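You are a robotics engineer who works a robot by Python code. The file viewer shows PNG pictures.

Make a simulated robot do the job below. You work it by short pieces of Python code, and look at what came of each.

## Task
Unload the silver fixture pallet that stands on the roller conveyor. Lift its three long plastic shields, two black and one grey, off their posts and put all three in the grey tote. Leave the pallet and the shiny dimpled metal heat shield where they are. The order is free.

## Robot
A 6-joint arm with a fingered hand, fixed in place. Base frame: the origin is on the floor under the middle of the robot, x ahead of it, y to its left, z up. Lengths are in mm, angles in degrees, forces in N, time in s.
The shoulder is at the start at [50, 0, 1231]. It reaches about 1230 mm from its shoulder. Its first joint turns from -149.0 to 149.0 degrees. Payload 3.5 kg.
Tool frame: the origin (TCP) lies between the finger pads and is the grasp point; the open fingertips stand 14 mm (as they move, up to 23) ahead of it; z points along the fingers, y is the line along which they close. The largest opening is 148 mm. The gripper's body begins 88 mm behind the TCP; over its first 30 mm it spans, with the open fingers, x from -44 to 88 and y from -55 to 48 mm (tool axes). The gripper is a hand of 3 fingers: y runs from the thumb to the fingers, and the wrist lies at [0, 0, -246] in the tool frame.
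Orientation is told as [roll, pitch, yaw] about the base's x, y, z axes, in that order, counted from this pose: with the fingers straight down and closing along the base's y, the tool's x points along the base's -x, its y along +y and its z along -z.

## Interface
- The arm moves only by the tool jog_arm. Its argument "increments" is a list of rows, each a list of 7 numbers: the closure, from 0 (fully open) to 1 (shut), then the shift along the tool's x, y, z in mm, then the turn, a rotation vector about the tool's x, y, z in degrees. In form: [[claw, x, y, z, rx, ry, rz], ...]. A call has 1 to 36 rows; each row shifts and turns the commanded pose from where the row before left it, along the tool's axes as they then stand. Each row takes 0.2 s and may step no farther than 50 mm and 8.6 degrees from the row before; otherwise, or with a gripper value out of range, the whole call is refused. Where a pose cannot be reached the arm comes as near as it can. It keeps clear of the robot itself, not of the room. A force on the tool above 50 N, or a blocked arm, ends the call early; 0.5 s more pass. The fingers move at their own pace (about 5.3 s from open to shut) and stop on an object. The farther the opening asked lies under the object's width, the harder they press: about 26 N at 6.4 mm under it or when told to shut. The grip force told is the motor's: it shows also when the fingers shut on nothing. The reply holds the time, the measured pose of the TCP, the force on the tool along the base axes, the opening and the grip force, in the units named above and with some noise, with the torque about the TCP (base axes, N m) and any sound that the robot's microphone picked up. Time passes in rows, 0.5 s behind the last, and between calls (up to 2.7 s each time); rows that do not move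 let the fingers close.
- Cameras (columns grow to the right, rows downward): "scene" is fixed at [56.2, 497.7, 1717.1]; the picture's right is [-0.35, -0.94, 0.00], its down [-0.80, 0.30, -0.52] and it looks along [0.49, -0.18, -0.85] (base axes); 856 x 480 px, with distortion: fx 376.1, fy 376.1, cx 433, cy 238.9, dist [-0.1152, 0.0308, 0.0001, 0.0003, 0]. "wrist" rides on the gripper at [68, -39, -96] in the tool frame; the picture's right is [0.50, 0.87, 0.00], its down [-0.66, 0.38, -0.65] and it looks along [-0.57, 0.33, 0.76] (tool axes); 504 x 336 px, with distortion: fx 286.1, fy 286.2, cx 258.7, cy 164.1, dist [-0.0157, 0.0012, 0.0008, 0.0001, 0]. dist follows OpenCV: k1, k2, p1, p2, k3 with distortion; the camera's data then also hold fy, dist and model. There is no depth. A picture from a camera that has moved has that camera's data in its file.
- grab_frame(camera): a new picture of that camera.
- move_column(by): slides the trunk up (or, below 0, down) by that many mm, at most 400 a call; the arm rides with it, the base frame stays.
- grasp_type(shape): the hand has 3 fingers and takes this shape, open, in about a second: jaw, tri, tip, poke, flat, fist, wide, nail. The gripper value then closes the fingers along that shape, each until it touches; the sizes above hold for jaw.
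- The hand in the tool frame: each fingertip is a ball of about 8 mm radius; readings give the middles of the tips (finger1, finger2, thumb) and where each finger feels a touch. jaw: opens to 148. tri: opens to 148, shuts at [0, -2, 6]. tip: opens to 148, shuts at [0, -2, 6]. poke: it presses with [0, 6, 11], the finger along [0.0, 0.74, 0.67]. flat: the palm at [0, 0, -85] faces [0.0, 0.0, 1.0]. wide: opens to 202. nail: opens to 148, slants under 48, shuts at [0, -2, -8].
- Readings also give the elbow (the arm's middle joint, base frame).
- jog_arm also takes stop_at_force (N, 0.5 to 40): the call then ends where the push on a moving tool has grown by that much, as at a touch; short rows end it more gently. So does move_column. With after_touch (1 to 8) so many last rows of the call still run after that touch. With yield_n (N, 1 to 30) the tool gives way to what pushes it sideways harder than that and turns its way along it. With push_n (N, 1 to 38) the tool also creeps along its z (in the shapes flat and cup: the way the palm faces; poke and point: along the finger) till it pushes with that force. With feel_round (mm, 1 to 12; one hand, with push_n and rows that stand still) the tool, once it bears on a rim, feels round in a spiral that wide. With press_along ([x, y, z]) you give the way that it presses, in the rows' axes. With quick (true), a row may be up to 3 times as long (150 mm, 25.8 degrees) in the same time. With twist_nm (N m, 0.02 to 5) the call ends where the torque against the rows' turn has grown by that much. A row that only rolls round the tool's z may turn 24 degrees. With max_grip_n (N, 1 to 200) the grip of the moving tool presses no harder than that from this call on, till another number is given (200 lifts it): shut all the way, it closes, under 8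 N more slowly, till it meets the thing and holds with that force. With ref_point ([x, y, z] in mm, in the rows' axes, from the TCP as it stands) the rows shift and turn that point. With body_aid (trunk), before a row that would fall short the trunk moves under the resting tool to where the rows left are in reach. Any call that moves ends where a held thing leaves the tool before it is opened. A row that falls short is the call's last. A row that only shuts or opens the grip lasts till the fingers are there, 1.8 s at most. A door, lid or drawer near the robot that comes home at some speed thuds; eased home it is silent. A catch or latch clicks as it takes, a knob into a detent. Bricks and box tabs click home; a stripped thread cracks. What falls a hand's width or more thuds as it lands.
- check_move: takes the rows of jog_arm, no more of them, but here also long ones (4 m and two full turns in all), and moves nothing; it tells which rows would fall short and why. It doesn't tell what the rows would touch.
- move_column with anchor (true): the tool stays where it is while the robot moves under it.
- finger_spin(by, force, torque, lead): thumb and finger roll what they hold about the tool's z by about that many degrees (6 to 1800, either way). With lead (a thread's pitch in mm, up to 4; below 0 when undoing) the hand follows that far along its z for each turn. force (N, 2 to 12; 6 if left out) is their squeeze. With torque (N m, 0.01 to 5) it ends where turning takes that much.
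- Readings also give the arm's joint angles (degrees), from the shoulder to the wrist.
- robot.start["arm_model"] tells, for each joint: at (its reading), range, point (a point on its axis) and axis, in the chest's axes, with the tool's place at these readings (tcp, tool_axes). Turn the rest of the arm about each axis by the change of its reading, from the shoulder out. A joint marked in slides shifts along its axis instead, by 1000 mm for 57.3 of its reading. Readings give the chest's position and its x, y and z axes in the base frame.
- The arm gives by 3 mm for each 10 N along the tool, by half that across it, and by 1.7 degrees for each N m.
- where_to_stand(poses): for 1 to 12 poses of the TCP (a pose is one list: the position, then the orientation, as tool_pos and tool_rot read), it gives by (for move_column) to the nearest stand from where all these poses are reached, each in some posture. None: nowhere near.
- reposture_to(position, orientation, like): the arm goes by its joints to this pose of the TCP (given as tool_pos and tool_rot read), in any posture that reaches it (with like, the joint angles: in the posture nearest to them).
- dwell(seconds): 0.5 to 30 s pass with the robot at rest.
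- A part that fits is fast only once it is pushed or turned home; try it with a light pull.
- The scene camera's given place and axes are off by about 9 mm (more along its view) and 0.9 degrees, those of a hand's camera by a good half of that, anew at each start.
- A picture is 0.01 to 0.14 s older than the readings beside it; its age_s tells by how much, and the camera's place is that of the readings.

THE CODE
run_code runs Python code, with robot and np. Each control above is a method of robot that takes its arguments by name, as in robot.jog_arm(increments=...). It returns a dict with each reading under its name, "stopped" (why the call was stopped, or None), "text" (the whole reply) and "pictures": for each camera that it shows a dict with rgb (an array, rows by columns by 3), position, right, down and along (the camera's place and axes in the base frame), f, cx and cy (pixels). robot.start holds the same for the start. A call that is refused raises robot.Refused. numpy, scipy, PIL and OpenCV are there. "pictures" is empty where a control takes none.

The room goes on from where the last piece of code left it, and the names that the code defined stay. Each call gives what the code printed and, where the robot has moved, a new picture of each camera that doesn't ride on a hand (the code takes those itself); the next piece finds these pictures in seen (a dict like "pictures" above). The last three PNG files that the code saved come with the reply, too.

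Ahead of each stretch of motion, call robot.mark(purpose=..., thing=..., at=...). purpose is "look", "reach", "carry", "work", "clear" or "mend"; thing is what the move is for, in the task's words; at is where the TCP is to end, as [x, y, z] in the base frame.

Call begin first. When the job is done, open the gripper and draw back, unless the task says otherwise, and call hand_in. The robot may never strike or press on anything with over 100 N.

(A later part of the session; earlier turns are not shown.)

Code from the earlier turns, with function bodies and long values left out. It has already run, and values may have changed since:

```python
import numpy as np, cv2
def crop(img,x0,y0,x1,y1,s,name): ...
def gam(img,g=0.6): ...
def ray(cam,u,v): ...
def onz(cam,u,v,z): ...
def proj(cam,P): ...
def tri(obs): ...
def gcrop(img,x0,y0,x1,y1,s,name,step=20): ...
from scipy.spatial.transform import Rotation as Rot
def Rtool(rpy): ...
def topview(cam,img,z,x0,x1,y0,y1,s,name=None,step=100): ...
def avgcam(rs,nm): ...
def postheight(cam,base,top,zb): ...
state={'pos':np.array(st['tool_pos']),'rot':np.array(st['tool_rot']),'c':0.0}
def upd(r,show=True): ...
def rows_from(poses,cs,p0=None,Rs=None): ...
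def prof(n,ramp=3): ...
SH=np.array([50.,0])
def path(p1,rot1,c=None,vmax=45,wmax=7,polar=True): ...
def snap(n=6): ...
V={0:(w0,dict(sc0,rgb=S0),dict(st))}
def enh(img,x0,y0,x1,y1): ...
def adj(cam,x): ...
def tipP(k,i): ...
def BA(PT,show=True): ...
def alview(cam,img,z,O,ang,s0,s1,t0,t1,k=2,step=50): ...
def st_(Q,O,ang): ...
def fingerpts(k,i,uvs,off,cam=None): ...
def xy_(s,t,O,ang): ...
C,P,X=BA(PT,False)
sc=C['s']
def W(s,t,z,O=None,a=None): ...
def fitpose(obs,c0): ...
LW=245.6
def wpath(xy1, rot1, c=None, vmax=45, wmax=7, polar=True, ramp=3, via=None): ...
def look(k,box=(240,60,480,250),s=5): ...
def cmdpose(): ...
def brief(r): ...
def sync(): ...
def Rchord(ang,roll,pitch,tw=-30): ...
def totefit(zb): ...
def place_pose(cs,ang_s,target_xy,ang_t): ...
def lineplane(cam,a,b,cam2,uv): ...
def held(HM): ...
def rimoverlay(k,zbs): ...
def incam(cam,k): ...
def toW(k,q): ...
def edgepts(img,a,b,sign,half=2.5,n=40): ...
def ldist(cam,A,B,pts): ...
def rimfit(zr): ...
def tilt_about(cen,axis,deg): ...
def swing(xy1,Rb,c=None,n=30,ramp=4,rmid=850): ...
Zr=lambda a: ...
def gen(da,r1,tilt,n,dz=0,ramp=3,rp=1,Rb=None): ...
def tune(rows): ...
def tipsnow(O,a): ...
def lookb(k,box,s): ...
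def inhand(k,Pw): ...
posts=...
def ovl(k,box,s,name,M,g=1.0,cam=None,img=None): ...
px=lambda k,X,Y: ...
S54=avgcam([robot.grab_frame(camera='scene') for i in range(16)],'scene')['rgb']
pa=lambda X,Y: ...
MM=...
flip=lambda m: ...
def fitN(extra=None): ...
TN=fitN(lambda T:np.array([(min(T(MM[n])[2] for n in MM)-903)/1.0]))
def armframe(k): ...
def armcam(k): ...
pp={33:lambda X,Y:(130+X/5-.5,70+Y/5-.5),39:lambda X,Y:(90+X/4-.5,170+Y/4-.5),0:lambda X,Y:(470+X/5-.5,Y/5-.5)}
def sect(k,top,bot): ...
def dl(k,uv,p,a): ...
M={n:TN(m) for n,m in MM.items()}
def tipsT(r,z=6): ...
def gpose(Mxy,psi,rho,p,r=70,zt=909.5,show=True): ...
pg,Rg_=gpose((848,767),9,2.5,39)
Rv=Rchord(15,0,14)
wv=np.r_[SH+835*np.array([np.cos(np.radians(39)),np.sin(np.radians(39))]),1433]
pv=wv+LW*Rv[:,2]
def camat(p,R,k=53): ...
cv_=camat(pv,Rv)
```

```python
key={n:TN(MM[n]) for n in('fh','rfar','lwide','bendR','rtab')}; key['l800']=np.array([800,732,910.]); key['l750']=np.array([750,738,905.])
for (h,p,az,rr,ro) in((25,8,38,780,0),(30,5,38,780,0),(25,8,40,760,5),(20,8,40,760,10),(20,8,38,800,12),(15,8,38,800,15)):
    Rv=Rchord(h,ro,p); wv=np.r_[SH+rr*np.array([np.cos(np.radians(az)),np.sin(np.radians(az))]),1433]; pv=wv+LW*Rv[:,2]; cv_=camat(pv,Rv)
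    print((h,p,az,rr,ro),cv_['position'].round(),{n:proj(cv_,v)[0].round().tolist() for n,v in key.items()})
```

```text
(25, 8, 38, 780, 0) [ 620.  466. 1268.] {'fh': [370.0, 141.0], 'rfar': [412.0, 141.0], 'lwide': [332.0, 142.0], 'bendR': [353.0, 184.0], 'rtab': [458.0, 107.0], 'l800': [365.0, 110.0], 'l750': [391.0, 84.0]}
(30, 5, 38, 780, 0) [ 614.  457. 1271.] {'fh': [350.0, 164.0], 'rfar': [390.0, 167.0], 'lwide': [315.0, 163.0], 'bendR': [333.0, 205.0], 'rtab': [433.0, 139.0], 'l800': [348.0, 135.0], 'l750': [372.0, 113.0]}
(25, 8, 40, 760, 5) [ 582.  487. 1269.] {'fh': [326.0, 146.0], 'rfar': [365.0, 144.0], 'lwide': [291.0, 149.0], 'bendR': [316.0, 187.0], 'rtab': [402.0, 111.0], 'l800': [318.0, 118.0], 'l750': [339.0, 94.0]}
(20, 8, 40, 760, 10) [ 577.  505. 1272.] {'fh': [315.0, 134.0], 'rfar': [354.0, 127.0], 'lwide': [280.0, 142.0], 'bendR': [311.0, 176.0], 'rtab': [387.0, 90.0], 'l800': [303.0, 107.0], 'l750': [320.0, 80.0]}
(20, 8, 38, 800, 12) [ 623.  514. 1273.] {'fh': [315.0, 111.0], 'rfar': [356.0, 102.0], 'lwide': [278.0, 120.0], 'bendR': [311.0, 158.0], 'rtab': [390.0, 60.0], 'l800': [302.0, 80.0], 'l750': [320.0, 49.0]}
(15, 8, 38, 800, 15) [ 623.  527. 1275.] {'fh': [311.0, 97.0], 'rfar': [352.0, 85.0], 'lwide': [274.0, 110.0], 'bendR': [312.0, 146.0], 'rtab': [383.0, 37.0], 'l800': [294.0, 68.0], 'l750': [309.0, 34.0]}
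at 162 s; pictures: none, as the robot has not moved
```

```python
Rv=Rchord(20,10,8); wv=np.r_[SH+790*np.array([np.cos(np.radians(38)),np.sin(np.radians(38))]),1433]; pv=wv+LW*Rv[:,2]
sync(); rows=swing(pv[:2],Rv,c=0.386,n=35,ramp=3,rmid=740)
rows=tune(rows)
robot.mark(purpose='mend',thing='narrow black plastic shield',at=[float(v) for v in pg])
r=brief(robot.jog_arm(increments=rows)); state['c']=0.386
print(pv)
look(55,(160,100,400,380),4)
M={n:TN(m) for n,m in MM.items()}
for n in('m1','m2','e2'): M[n]=np.array(posts[n],float);M[n+'b']=np.r_[posts[n][:2],900]
ovl(55,(0,0,504,336),2,'a.png',{},0.7,C[55],V[55][0]['rgb'])
ovl(55,(220,10,440,240),5,'b.png',M,0.55,C[55],V[55][0]['rgb'])
```

```text
r 885.9448494427465 789.9999999999999 step 47.38573002497692 1.4265556420974264
....#######
...########
.#########.
.#######...
########...
#######....
######.....
####.......
###........ 0.4954958052546772 -1.0
{'time_s': 169.2, 'tool_pos': [688.6, 538.3, 1192.5], 'tool_rot': [12.7, -2.0, -10.9], 'wrist_force': [-0.1, -0.5, 0.1], 'mean force': None, 'ft_torque': [0.02, -0.02, 0.0], 'opening': 125.6, 'gripper_force': 0.2, 'fingertips': [[62.3, 35.5, 5.7], [-60.9, 35.1, 6.1], [0.2, -71.1, 5.7]], 'touch': None, 'stopped': None}
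   joint angles: [-38.1, 0.0, 10.0, 10.1, 7.0, -79.1, -41.8]
   trunk travel left (down, up): [-948.0, 22.0]
[ 690.2   537.75 1193.49]
at 169 s; pictures: scene, a.png, b.png
```

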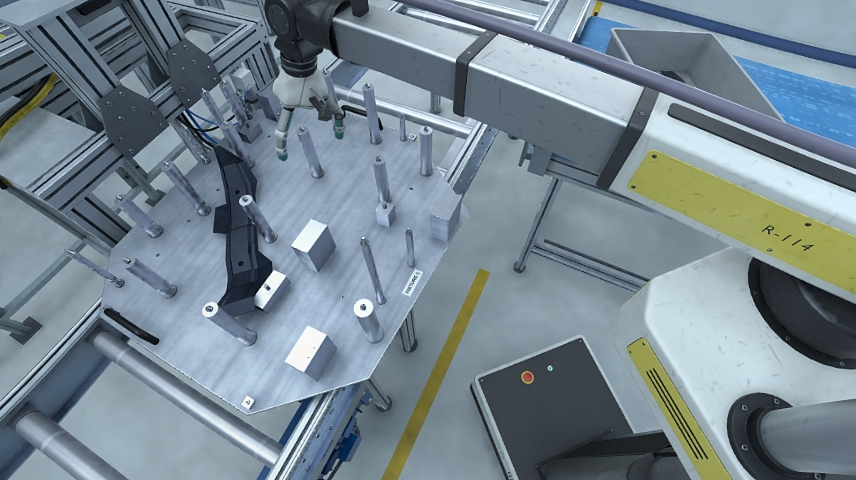

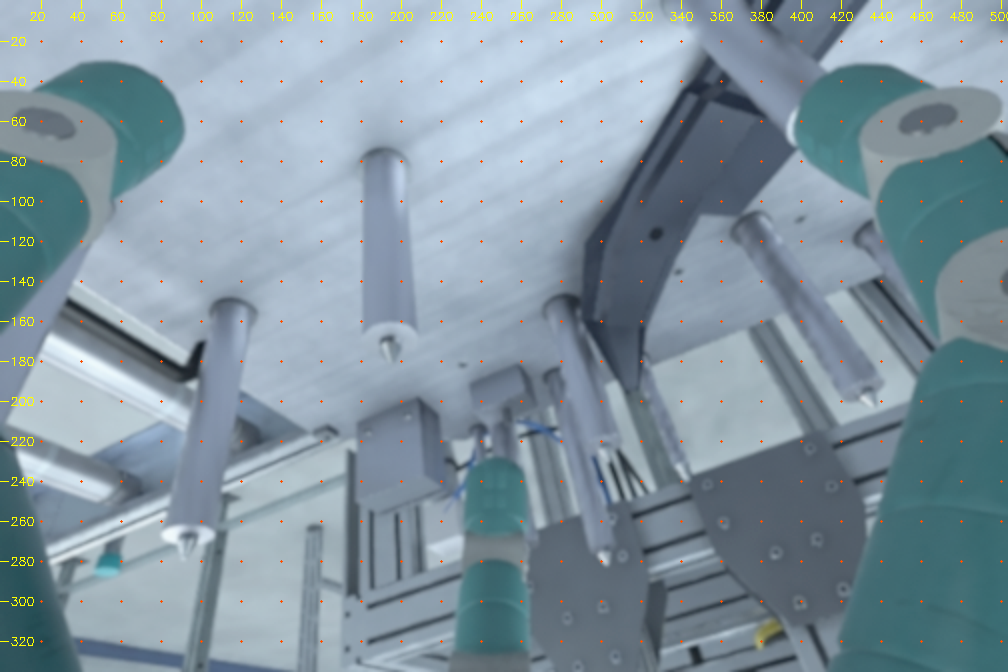

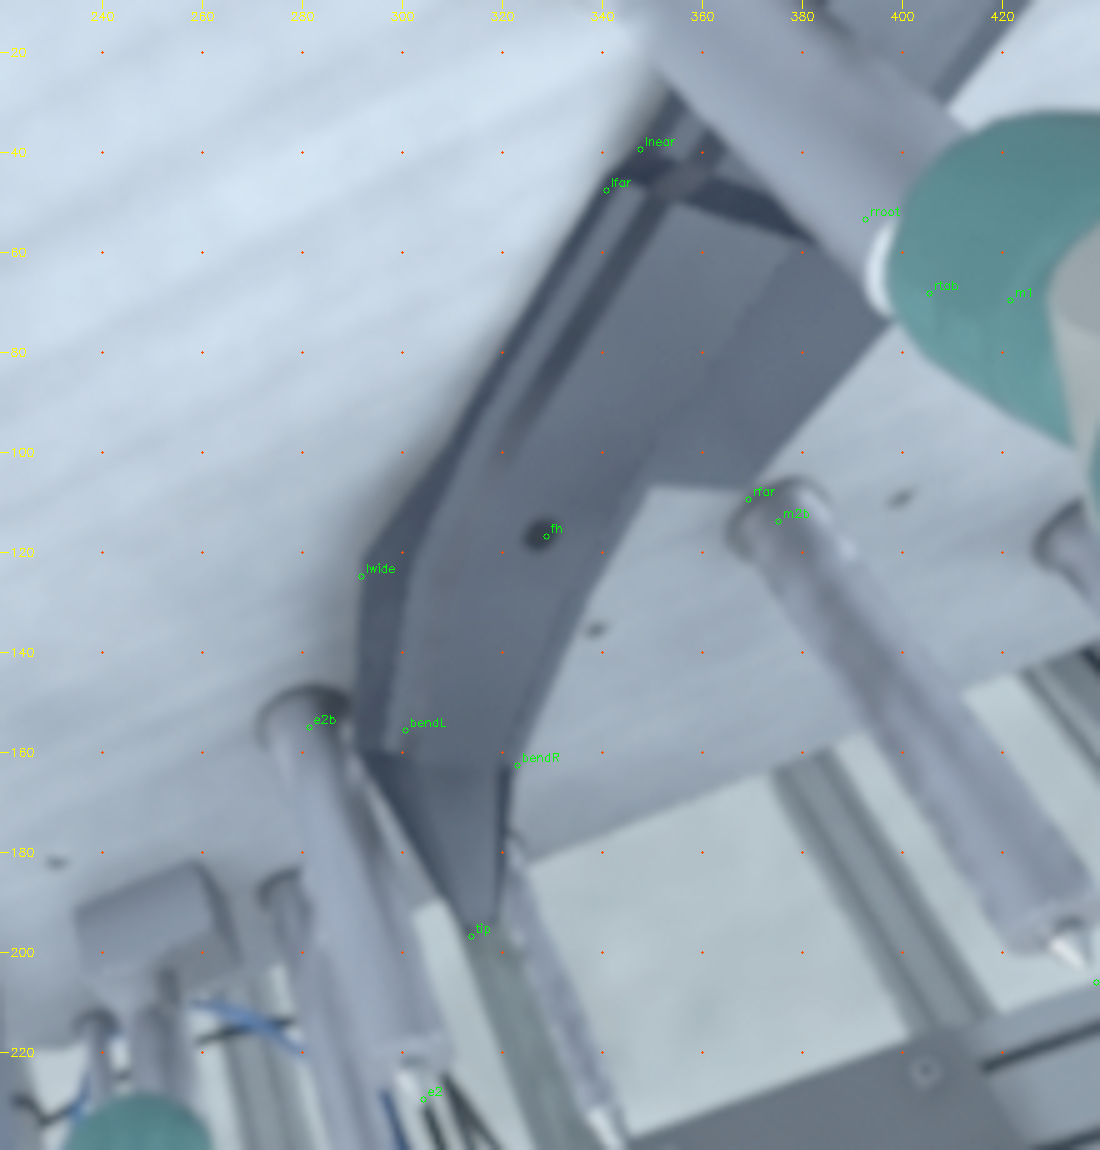

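```python
W55=avgcam([robot.grab_frame(camera='wrist') for i in range(16)],'wrist')['rgb']
def stretch(img,lo,hi): return (np.clip((img.astype(float)-lo)/(hi-lo),0,1)**0.7*255).astype(np.uint8)
gcrop(stretch(W55,10,190),280,70,380,200,9,'a.png',10)
gcrop(stretch(S54,10,190),205,138,275,235,12,'b.png',10)
gcrop(stretch(V[36][0]['rgb'],10,200),30,0,290,70,5,'c.png',10)
```

```text
at 169 s; pictures: a.png, b.png, c.png
```

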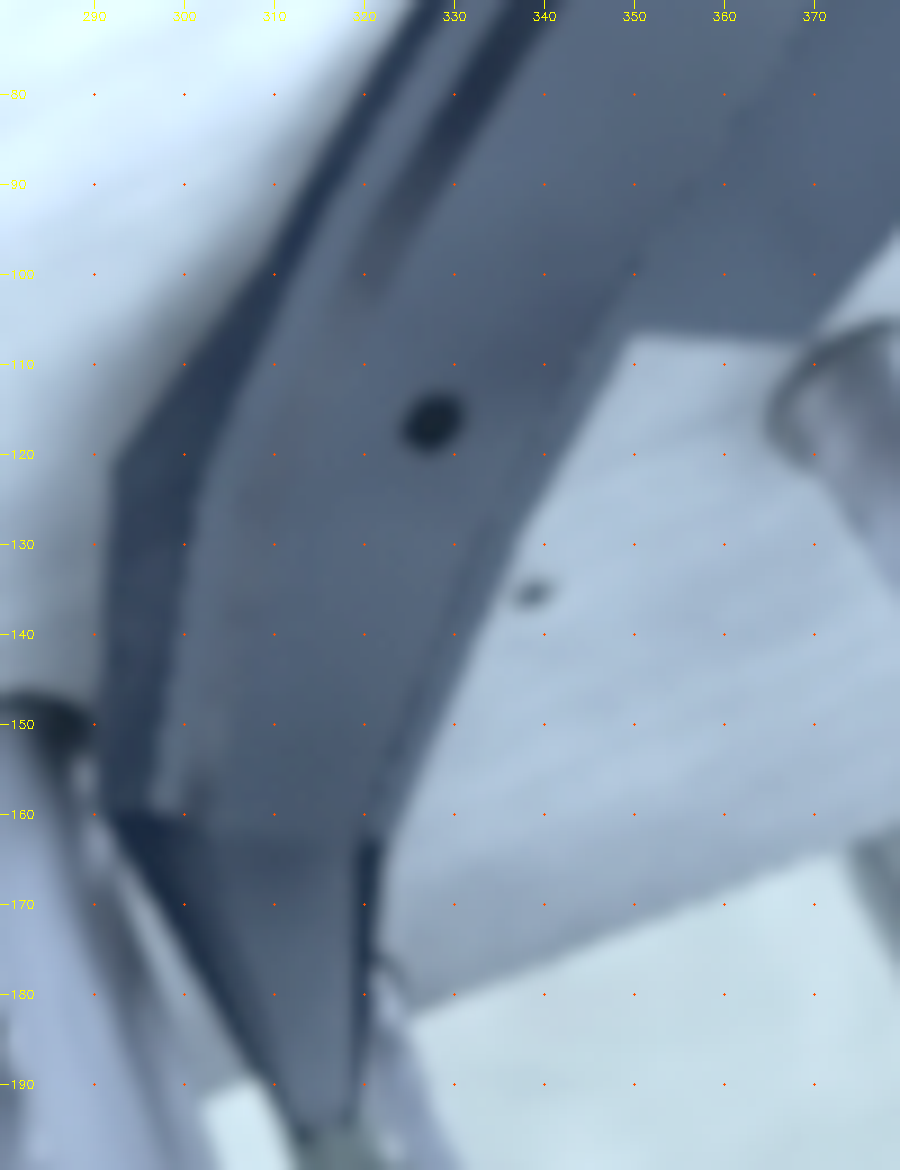

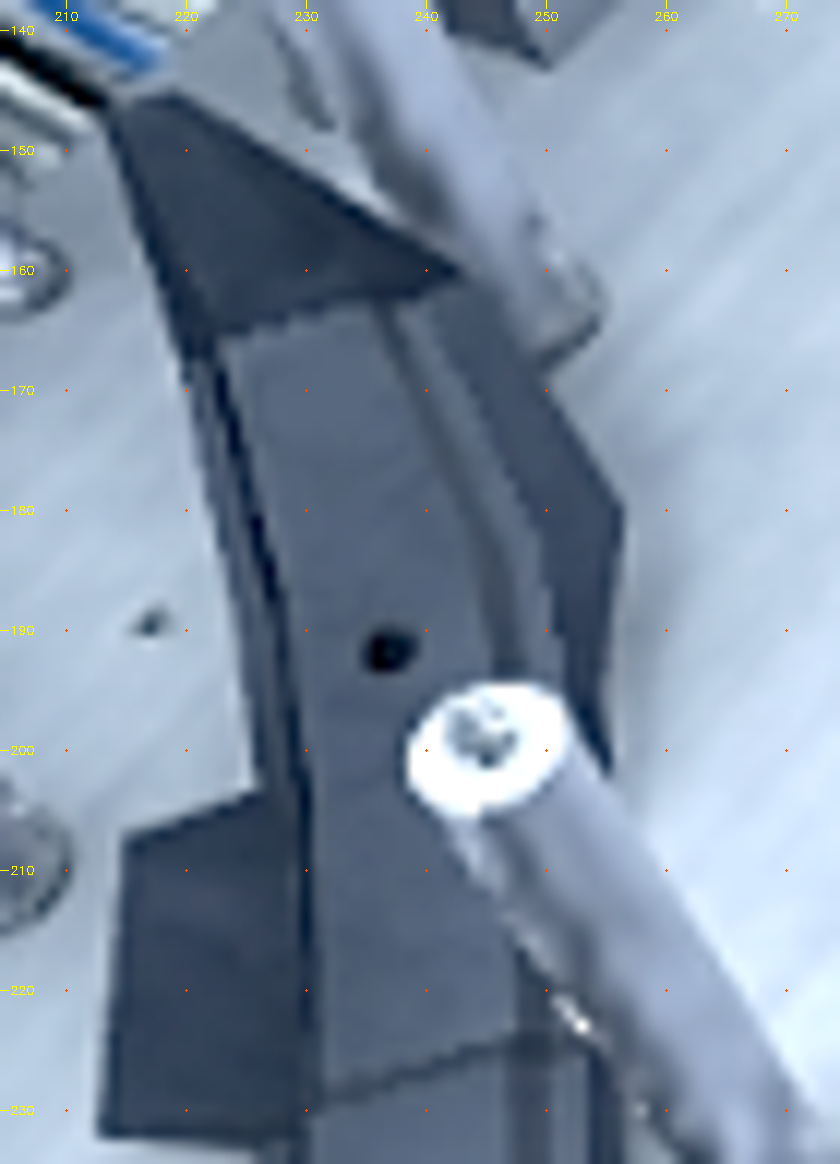

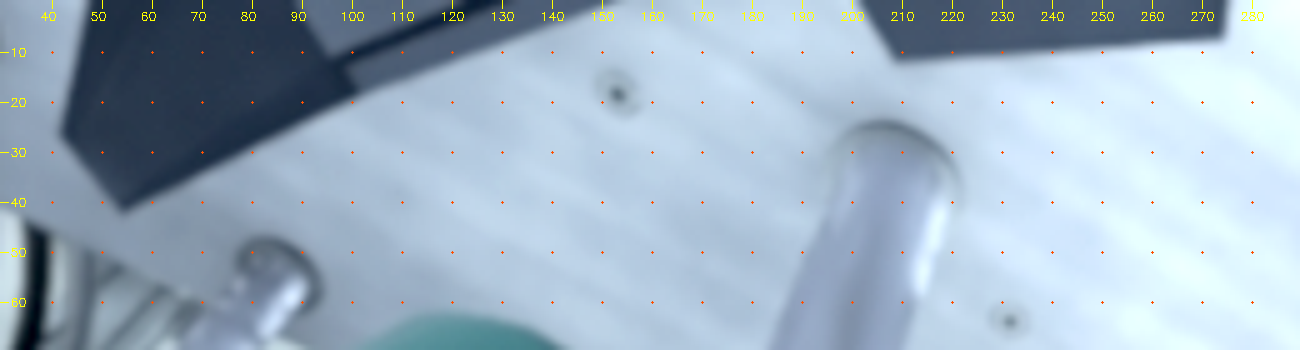

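```python
fa=lambda X,Y:(C[55],280+X/9-.5,70+Y/9-.5); fb=lambda X,Y:(sc,205+X/12-.5,138+Y/12-.5); fc=lambda X,Y:(C[36],30+X/5-.5,Y/5-.5)
F={'phole':[fa(534,595),fb(152,624),fc(618,95)],
'fh':[fa(433,423),fb(388,651)],
'lwide':[fa(111,464),fb(625,512)],
'rfar':[fa(806,344),fb(121,836),fc(895,61)],
'rfroot':[fa(631,333),fb(259,790)],
'rtab':[fb(97,1138),fc(1226,39),(C[37],98.0,28.5)],
'bendR':[fa(392,838),fb(179,364),fc(358,93)],
'bendLc':[fa(97,808),fb(472,268)],
'tipR':[fa(356,1124),fb(103,108),fc(123,212)],
'tipL':[fa(297,1142),fb(176,91),fc(60,134)],
'ribw':[fa(200,486),fb(541,535)],
'hole1':[(C[55],399.6,109.2),(sc,188.2,220.3),fc(1011,322)]}
N={}
for n,o in F.items():
    N[n],e=tri(o); print(n,N[n],e, tri(o[:2])[0] if len(o)==3 else '', tri([o[0],o[2]])[0] if len(o)==3 else '')
# left edge: from the kink to lwide
for X,Y in((277,245),(200,350),(330,135),(405,5)):
    print([onz(*fa(X,Y),z).round(0).tolist() for z in(904,908,912,916)])
for X,Y in((612,770),(609,700),(617,600)):
    print([onz(*fb(X,Y),z).round(0).tolist() for z in(904,908,912,916)])
X=None
```

```text
phole [893.1 838.7 897.9] [0.6, 0.8, 0.7] [894.6 839.5 896.8] [893.4 839.  896.9]
fh [845.2 776.5 916.3] [0.9, 0.9]  
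lwide [868.  718.8 915.9] [1.0, 1.0]  
rfar [809.1 837.7 919.7] [0.8, 1.6, 0.9] [810.8 839.4 917.9] [808.8 836.9 919.4]
rfroot [822.8 811.8 907.2] [1.0, 1.0]  
rtab [728.3 846.6 921.2] [1.6, 0.4, 1.4] [729.1 848.2 918. ] [724.4 845.3 925.6]
bendR [936.1 813.1 934.7] [1.0, 1.4, 0.8] [937.6 814.6 933.2] [935.6 812.4 934.6]
bendLc [935.4 741.  938.9] [1.8, 1.8]  
tipR [976.5 810.5 980. ] [0.8, 1.0, 0.2] [976.8 810.6 979.9] [976.8 810.9 979. ]
tipL [969.9 790.3 987.6] [2.1, 1.5, 0.7] [972.  791.5 986.4] [968.9 789.2 989.4]
ribw [870.6 739.7 913.8] [0.8, 0.8]  
hole1 [809.1 922.1 898.6] [1.2, 1.2, 1.3] [810.9 923.2 897.1] [809.7 923.6 896. ]
[[822.0, 734.0, 904.0], [820.0, 731.0, 908.0], [818.0, 729.0, 912.0], [815.0, 726.0, 916.0]]
[[847.0, 730.0, 904.0], [844.0, 728.0, 908.0], [842.0, 725.0, 912.0], [839.0, 723.0, 916.0]]
[[799.0, 732.0, 904.0], [797.0, 730.0, 908.0], [795.0, 727.0, 912.0], [793.0, 725.0, 916.0]]
[[774.0, 733.0, 904.0], [772.0, 730.0, 908.0], [770.0, 728.0, 912.0], [768.0, 725.0, 916.0]]
[[803.0, 733.0, 904.0], [800.0, 732.0, 908.0], [796.0, 731.0, 912.0], [792.0, 730.0, 916.0]]
[[824.0, 732.0, 904.0], [821.0, 731.0, 908.0], [817.0, 730.0, 912.0], [813.0, 728.0, 916.0]]
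[[854.0, 727.0, 904.0], [850.0, 726.0, 908.0], [846.0, 725.0, 912.0], [843.0, 724.0, 916.0]]
at 169 s; pictures: none, as the robot has not moved
```

```python
def getx(cam,c):
    B=np.stack([cam['right'],cam['down'],cam['along']],1); U,_,Wt=np.linalg.svd(B); B=U@Wt
    B2=np.stack([c['right'],c['down'],c['along']],1)
    return np.r_[B.T@(c['position']-cam['position']),Rot.from_matrix(B.T@B2).as_rotvec(degrees=True)]
X=np.r_[getx(V[55][1],sc),getx(V[55][0],C[55])]; print(X)
gcrop(stretch(S54,10,255),195,245,300,345,10,'a.png',10)
gcrop(stretch(S54,10,255),280,210,345,385,6,'b.png',10)
gcrop(stretch(V[0][1]['rgb'],10,255),120,140,350,310,5,'c.png',20)
```

```text
[ 4.48 -4.05 11.63  0.28  0.24 -0.48  4.59  0.33  9.37  0.34  0.05 -0.33]
at 169 s; pictures: a.png, b.png, c.png
```

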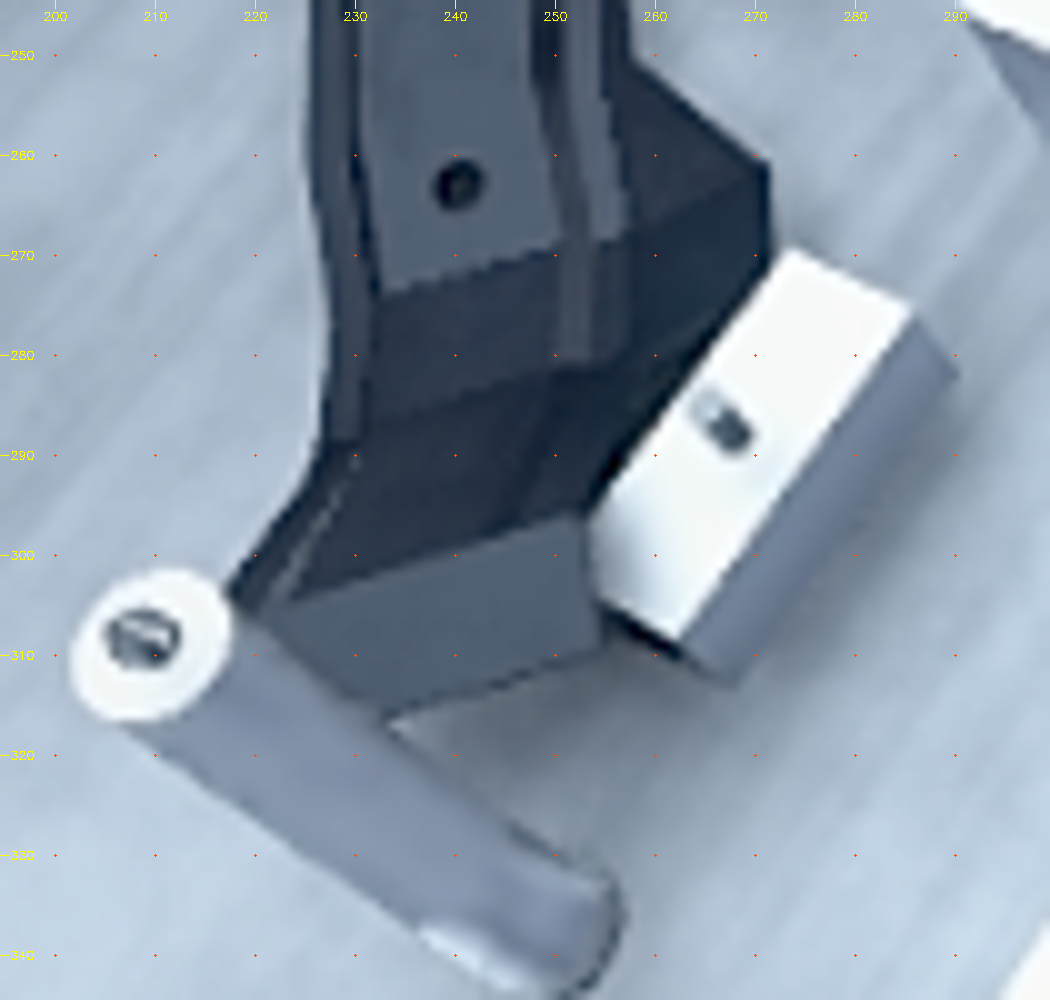

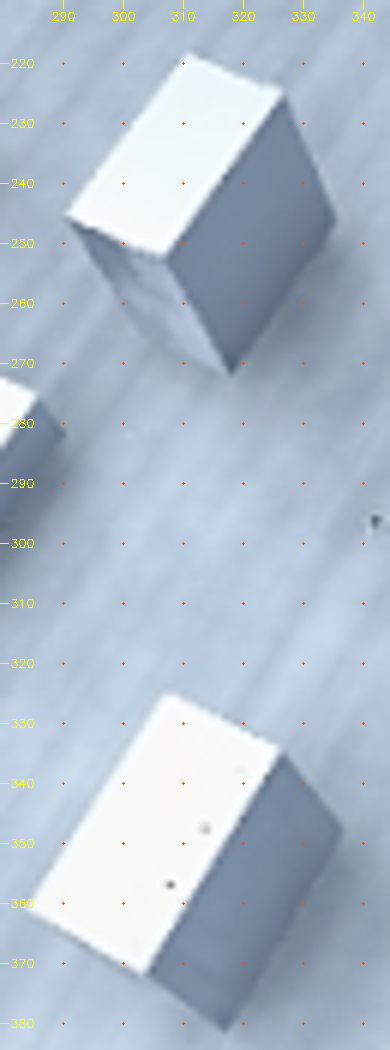

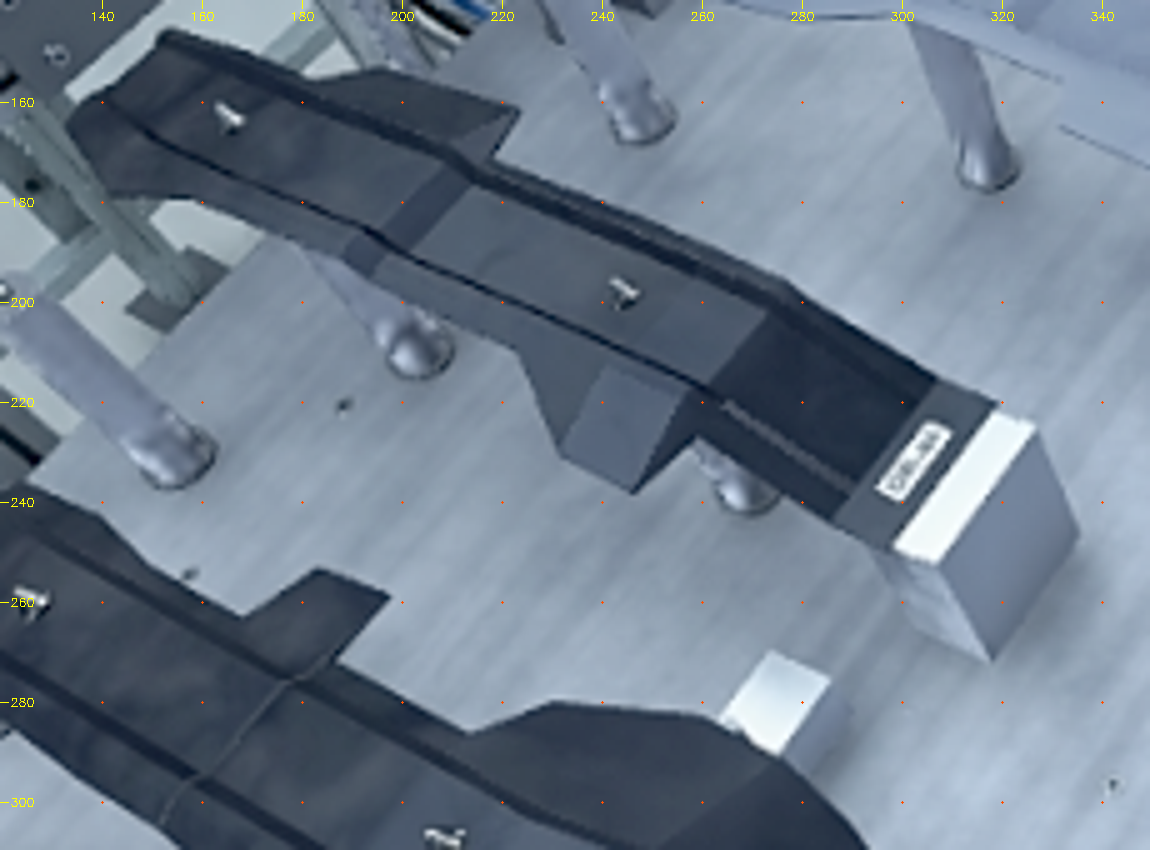

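```python
ga=lambda a,b:(195+a/10-.5,245+b/10-.5); gb=lambda a,b:(280+a/6-.5,210+b/6-.5)
def vert(base,top,z0=899):
    B=onz(sc,*base,z0); o,d=ray(sc,*top); t=((B-o)[:2]@d[:2])/(d[:2]@d[:2]); return B.round(1),(o+t*d).round(1)
print('small',vert(ga(962,374),ga(914,311)),vert(ga(736,692),ga(679,644)))
print('big',vert(gb(337,222),gb(285,93)),vert(gb(233,376),gb(165,259)))
print('WA',vert(gb(344,831),gb(284,748)),vert(gb(226,1032),gb(145,977)))
zb=931
SB=np.array([onz(sc,*ga(*p),zb) for p in((790,244),(914,311),(679,644))]); SB=np.vstack([SB,SB[0]+SB[2]-SB[1]]); print(SB.round())
print('pin',vert(ga(733,434),ga(706,403),zb))
BB=np.array([onz(sc,*gb(*p),995) for p in((188,51),(285,93),(165,259),(64,214))]); print(BB.round())
WB=np.array([onz(sc,*gb(*p),975) for p in((167,691),(284,748),(145,977),(22,908))]); print(WB.round())
for n,p,z in(('tabLroot_far',(632,55),906),('tabL_far',(770,163),913),('bend1L',(630,238),904),('bend1R',(328,305),905),('bend2L',(632,362),913),('bend2R',(320,447),915),('cornerL',(585,512),953),('endL',(603,645),949),('endmid',(385,718),950),('cornermid',(255,612),955),('nh',(459,185),910)):
    print(n,[onz(sc,*ga(*p),zz).round().tolist() for zz in(z-5,z,z+5)])
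```

```text
small (array([530.7, 676.8, 899. ]), array([530.6, 677.1, 933.6])) (array([467.5, 740.5, 899. ]), array([466.9, 741.4, 931.4]))
big (array([590.9, 552.4, 899. ]), array([591. , 551.8, 995.9])) (array([534.2, 607.9, 899. ]), array([534. , 608.7, 995.5]))
WA (array([338.4, 606.2, 899. ]), array([338.9, 604.9, 995.2])) (array([282. , 662.1, 899. ]), array([281.3, 663. , 993.1]))
[[560. 704. 931.]
 [532. 678. 931.]
 [467. 742. 931.]
 [495. 767. 931.]]
pin (array([514.7, 722.9, 931. ]), array([514.8, 722.9, 947.8]))
[[624. 584. 995.]
 [592. 552. 995.]
 [534. 609. 995.]
 [566. 642. 995.]]
[[379. 642. 975.]
 [347. 608. 975.]
 [287. 667. 975.]
 [322. 702. 975.]]
tabLroot_far [[647.0, 744.0, 901.0], [643.0, 742.0, 906.0], [640.0, 741.0, 911.0]]
tabL_far [[599.0, 712.0, 908.0], [595.0, 710.0, 913.0], [592.0, 709.0, 918.0]]
bend1L [[595.0, 751.0, 899.0], [592.0, 749.0, 904.0], [589.0, 747.0, 909.0]]
bend1R [[601.0, 826.0, 900.0], [598.0, 824.0, 905.0], [595.0, 822.0, 910.0]]
bend2L [[555.0, 751.0, 908.0], [552.0, 749.0, 913.0], [549.0, 748.0, 918.0]]
bend2R [[557.0, 826.0, 910.0], [553.0, 824.0, 915.0], [550.0, 822.0, 920.0]]
cornerL [[497.0, 753.0, 948.0], [494.0, 751.0, 953.0], [491.0, 749.0, 958.0]]
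endL [[466.0, 754.0, 944.0], [463.0, 752.0, 949.0], [460.0, 750.0, 954.0]]
endmid [[464.0, 803.0, 945.0], [461.0, 800.0, 950.0], [459.0, 798.0, 955.0]]
cornermid [[496.0, 827.0, 950.0], [493.0, 825.0, 955.0], [490.0, 823.0, 960.0]]
nh [[621.0, 789.0, 905.0], [617.0, 787.0, 910.0], [614.0, 785.0, 915.0]]
at 169 s; pictures: none, as the robot has not moved
```

```python
R1=Rchord(-2,0,0,tw=90); print((tipsT(68)@R1.T).round(), (R1@np.array([68,-39,-96])).round())
p1=np.array([517.,793.])
sync(); rows=wpath(p1,R1,c=0.405,vmax=40,wmax=8,ramp=2); print(len(rows))
rows=tune(rows)
robot.mark(purpose='mend',thing='narrow black plastic shield',at=[517.,793.,948.])
r=brief(robot.jog_arm(increments=rows)); state['c']=0.405
look(56,(160,100,400,380),4)
M={n:TN(m) for n,m in MM.items()}; M.update({f'sb{i}':SB[i] for i in range(4)})
for n in('w1','w2'): M[n]=np.array(posts[n],float);M[n+'b']=np.r_[posts[n][:2],900]
ovl(56,(0,0,504,336),2,'a.png',M,0.7,C[56],V[56][0]['rgb'])
```

```text
[[-36. -58.  -6.]
 [-32.  60.  -6.]
 [ 68.  -2.  -6.]] [ 37. -69.  96.]
15
....#######
...########
.##########
.########..
#########..
#######....
######.....
#####......
####....... 0.8988899842531737 -1.0
{'time_s': 172.5, 'tool_pos': [516.2, 794.6, 1186.3], 'tool_rot': [0.1, 0.3, 88.3], 'wrist_force': [-0.3, 0.4, 0.1], 'mean force': None, 'ft_torque': [-0.01, 0.02, 0.02], 'opening': 119.8, 'gripper_force': 0.1, 'fingertips': [[59.1, 33.7, 5.1], [-60.4, 33.7, 4.8], [0.4, -67.4, 5.5]], 'touch': None, 'stopped': None}
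   joint angles: [-59.6, 0.0, 13.8, 13.9, 0.0, -90.3, -118.6]
   trunk travel left (down, up): [-948.0, 22.0]
at 172 s; pictures: scene, b.png, a.png
```

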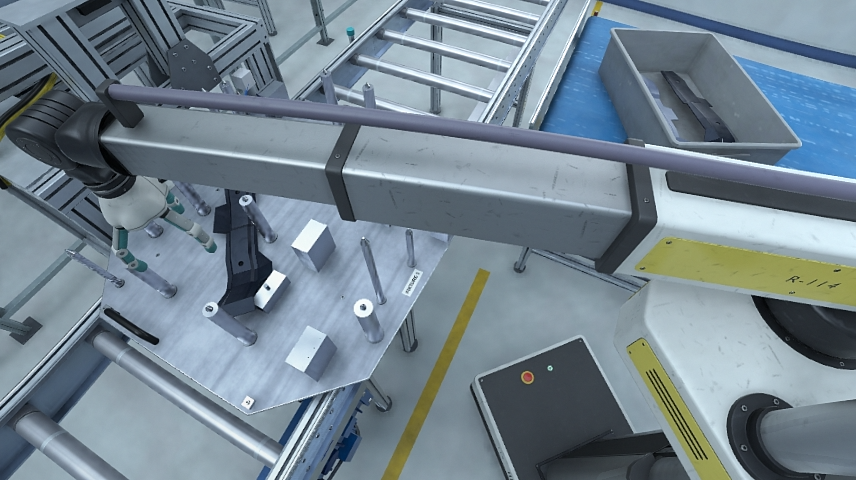

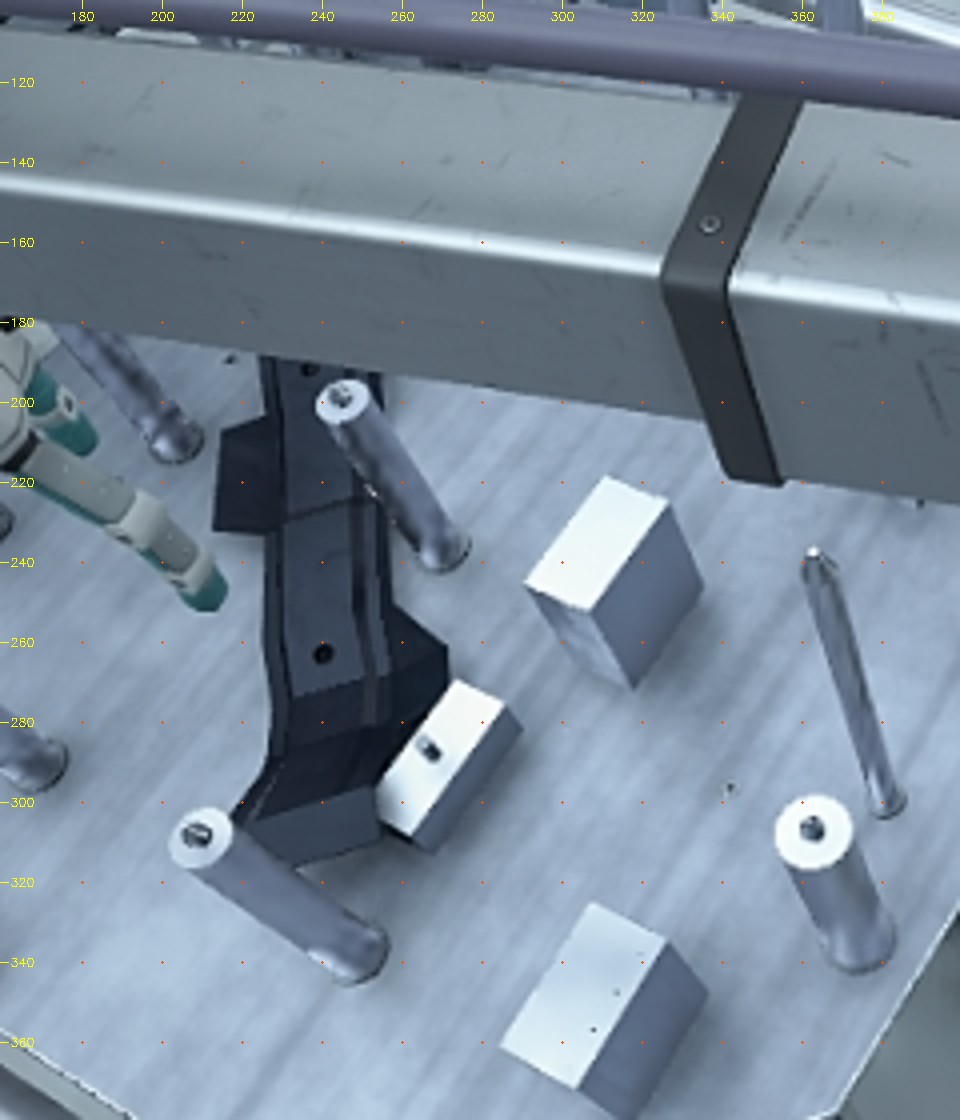

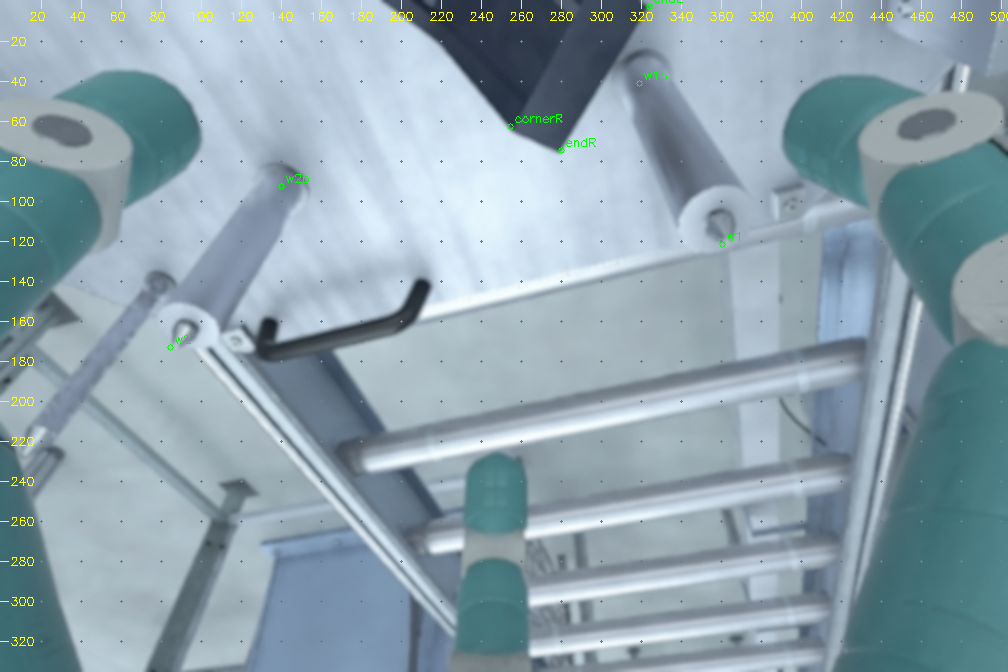

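```python
r=brief(robot.move_column(by=-208))
look(57,(160,180,400,380),4)
M={n:TN(m) for n,m in MM.items()}; M.update({f'sb{i}':SB[i] for i in range(4)})
for i,t in enumerate(r['fingertips']): q=toW(57,np.array(t)); M[f'f{i}']=np.r_[q[:2],942]; print(q.round(1))
ovl(57,(0,0,504,336),2,'a.png',M,0.7,C[57],V[57][0]['rgb'])
```

```text
{'time_s': 175.3, 'tool_pos': [516.4, 794.1, 979.8], 'tool_rot': [0.2, 0.2, 88.2], 'wrist_force': [0.8, -0.1, 0.5], 'mean force': None, 'ft_torque': [-0.03, 0.01, -0.01], 'opening': 119.8, 'gripper_force': 0.0, 'fingertips': [[59.1, 33.7, 5.1], [-60.4, 33.7, 4.8], [0.4, -67.4, 5.5]], 'touch': None, 'stopped': None}
   joint angles: [-59.5, 0.0, 13.7, 13.8, 0.1, -90.3, -118.6]
   trunk travel left (down, up): [-740.0, 230.0]
[480.8 736.1 975. ]
[484.6 855.5 974.9]
[583.7 791.6 974.1]
at 175 s; pictures: scene, b.png, a.png
```

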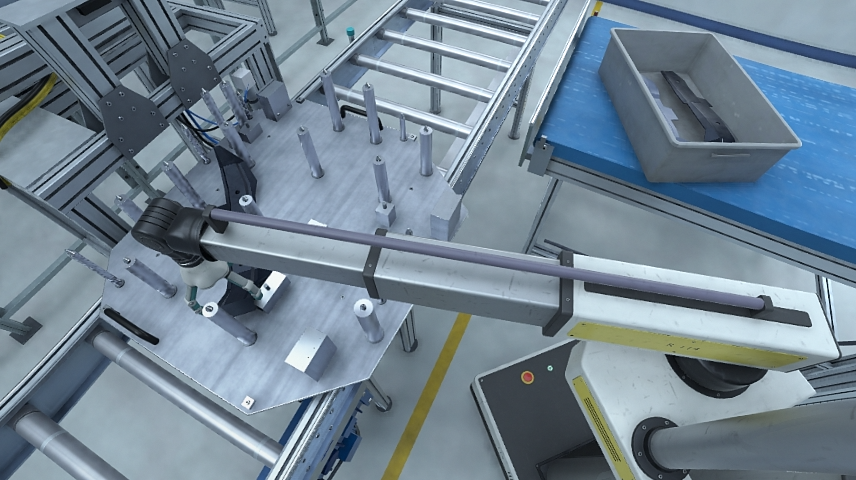

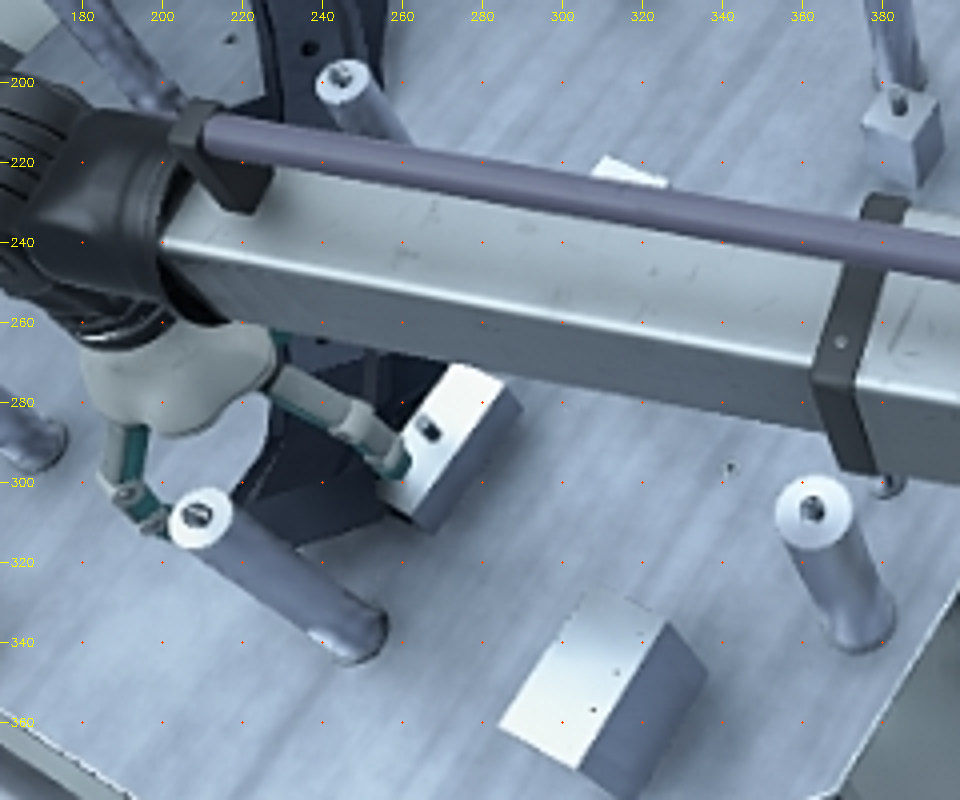

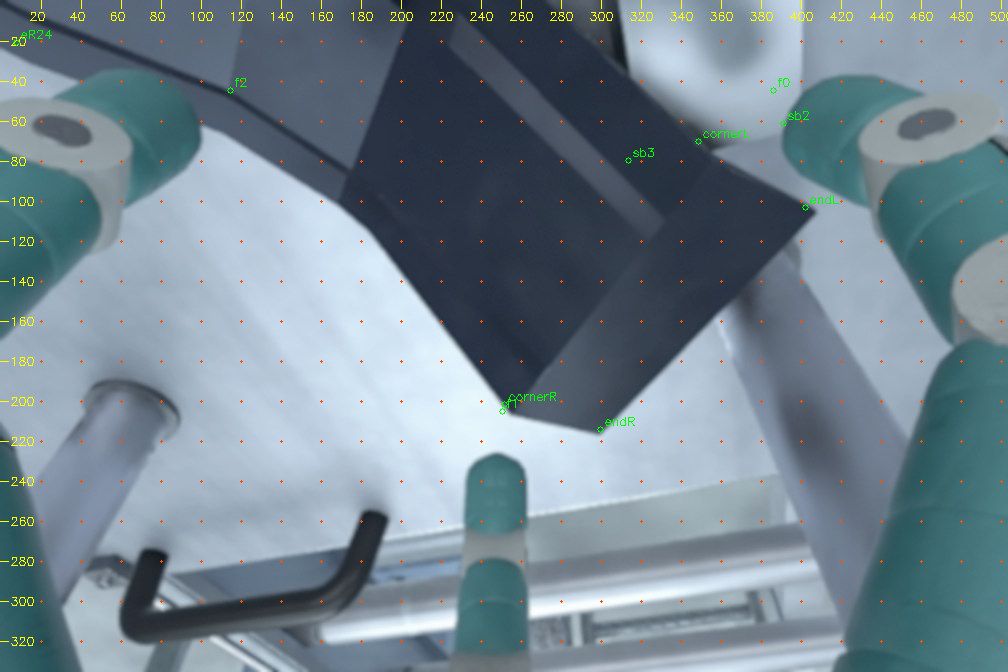

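```python
w2_=lambda k,a,b:(C[k],a/2-.5,b/2-.5)
F={'cornerL':[w2_(57,718,151),(sc,*ga(585,512))],'endL':[w2_(57,817,212),(sc,*ga(603,645))],
'cornerR':[w2_(57,511,414),w2_(56,512,130)],'endR':[w2_(57,600,435),w2_(56,561,152)],
'bend2R':[w2_(57,341,205),(sc,*ga(320,447))]}
for n,o in F.items():
    N[n],e=tri(o); print(n,N[n],e)
```

```text
cornerL [490.9 749.1 958.4] [0.0, 0.0]
endL [460.  750.1 954.8] [0.0, 0.0]
cornerR [491.7 837.2 960.1] [0.6, 0.6]
endR [460.4 836.8 955.9] [0.0, 0.0]
bend2R [555.8 826.  911.5] [0.3, 0.3]
at 175 s; pictures: none, as the robot has not moved
```

```python
r=brief(robot.move_column(by=-32,stop_at_force=3))
if r['tool_pos'][2]<951:
    state['c']=0.78
    r=brief(robot.jog_arm(increments=[[0.78,0,0,0,0,0,0]],max_grip_n=17))
    if r['gripper_force']<12: r=brief(robot.dwell(seconds=0.6))
look(58,(160,180,400,380),4)
print([toW(58,np.array(t)).round(1) for t in r['fingertips']], [None if t is None else toW(58,np.array(t)).round(1) for t in (r.get('touch') or [])])
```

```text
{'time_s': 177.7, 'tool_pos': [516.3, 794.0, 954.2], 'tool_rot': [0.6, 0.6, 88.1], 'wrist_force': [0.2, 1.0, 4.4], 'mean force': None, 'ft_torque': [-0.28, 0.19, 0.01], 'opening': 119.9, 'gripper_force': 0.1, 'fingertips': [[59.1, 33.7, 5.7], [-60.4, 33.7, 4.8], [0.4, -67.4, 5.5]], 'touch': [[63.1, 35.9, 13.9], None, None], 'stopped': 'the force on the tool changed by as much as was asked; the commanded pose is now the measured one'}
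   joint angles: [-59.5, 0.0, 13.8, 13.9, 0.1, -90.7, -118.6]
   trunk travel left (down, up): [-714.0, 256.0]
   stopped: the force on the tool changed by as much as was asked; the commanded pose is now the measured one
[array([480.6, 736. , 949.5]), array([484.6, 855.4, 949.1]), array([583.6, 791.3, 948. ])] [array([478.2, 732. , 941.3]), None, None]
at 178 s; pictures: scene, a.png, b.png
```

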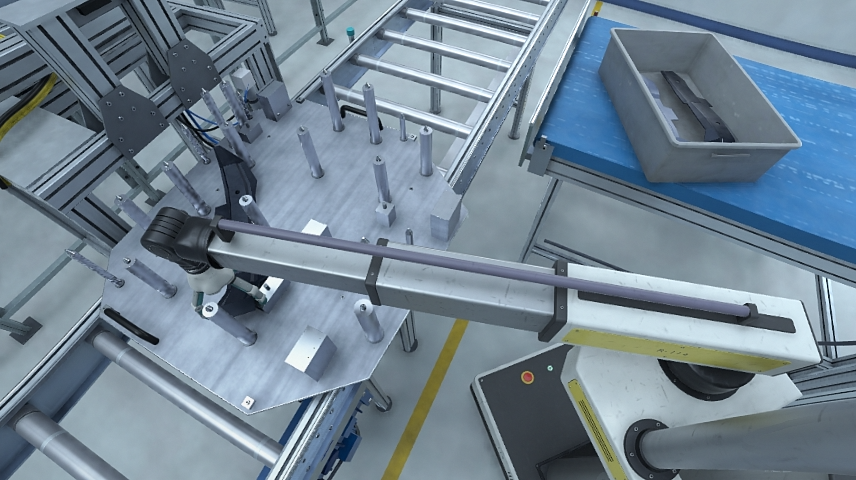

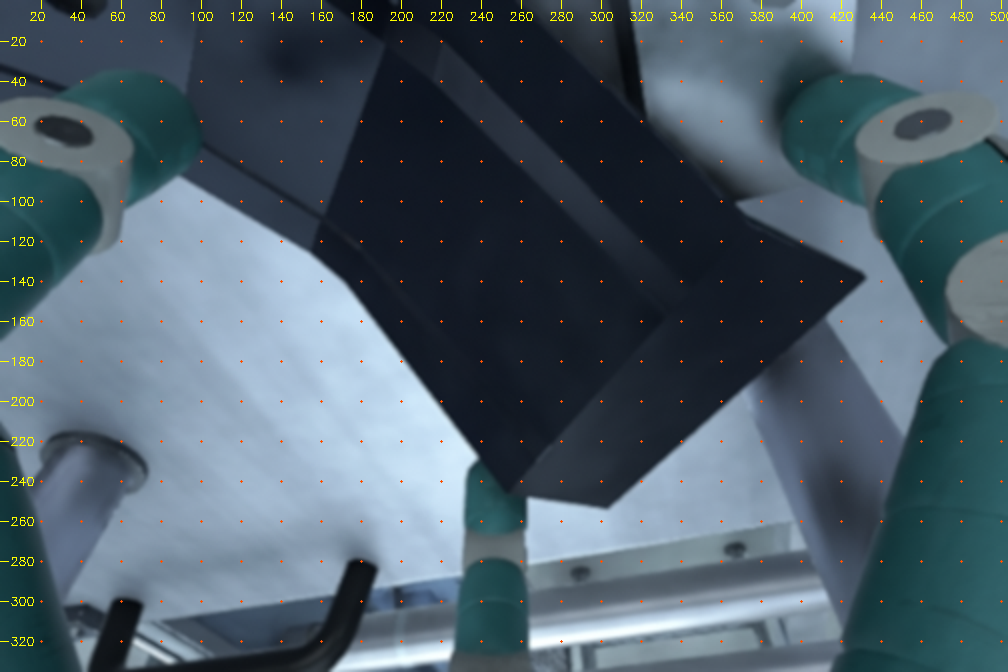

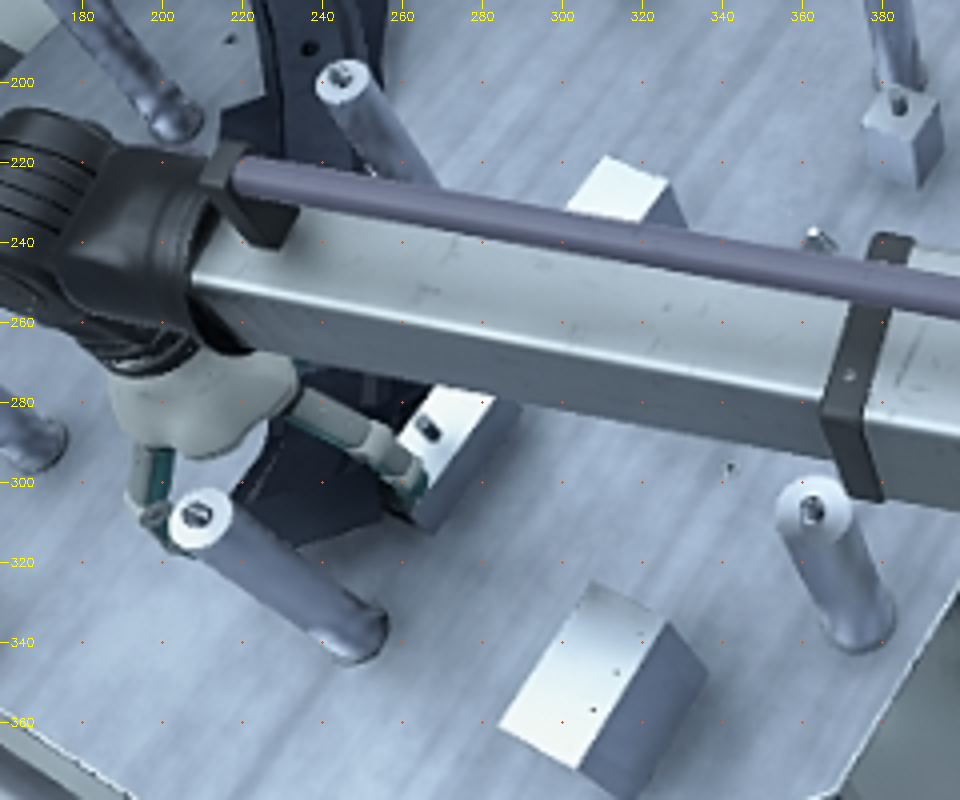

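```python
state['c']=0.78
r=brief(robot.jog_arm(increments=[[0.78,0,0,0,0,0,0]],max_grip_n=17))
look(59,(160,180,400,380),4)
def tw_(k):
    r=V[k][2]; print('tips',[toW(k,np.array(t)).round(1).tolist() for t in r['fingertips']],'touch',[None if t is None else toW(k,np.array(t)).round(1).tolist() for t in (r.get('touch') or [])])
tw_(59)
```

```text
{'time_s': 180.0, 'tool_pos': [515.9, 794.2, 953.9], 'tool_rot': [0.2, 0.5, 88.2], 'wrist_force': [-1.7, 0.3, 2.0], 'mean force': [-0.61, -0.31, 5.25], 'ft_torque': [-0.15, -0.02, 0.03], 'opening': 55.5, 'gripper_force': 17.1, 'fingertips': [[38.7, 16.0, 3.5], [-34.1, 13.1, 2.9], [-0.3, -19.9, 1.2]], 'touch': [[46.5, 25.0, -13.2], [-42.4, 22.7, -15.9], [4.1, -19.0, 9.5]], 'stopped': None}
   joint angles: [-59.6, 0.0, 13.8, 13.9, 0.0, -90.5, -118.6]
   trunk travel left (down, up): [-714.0, 256.0]
tips [[498.7, 756.0, 950.8], [503.9, 828.7, 950.7], [535.8, 793.9, 952.6]] touch [[489.5, 748.6, 967.6], [494.6, 837.4, 969.5], [534.7, 789.4, 944.4]]
at 180 s; pictures: scene, a.png, b.png
```

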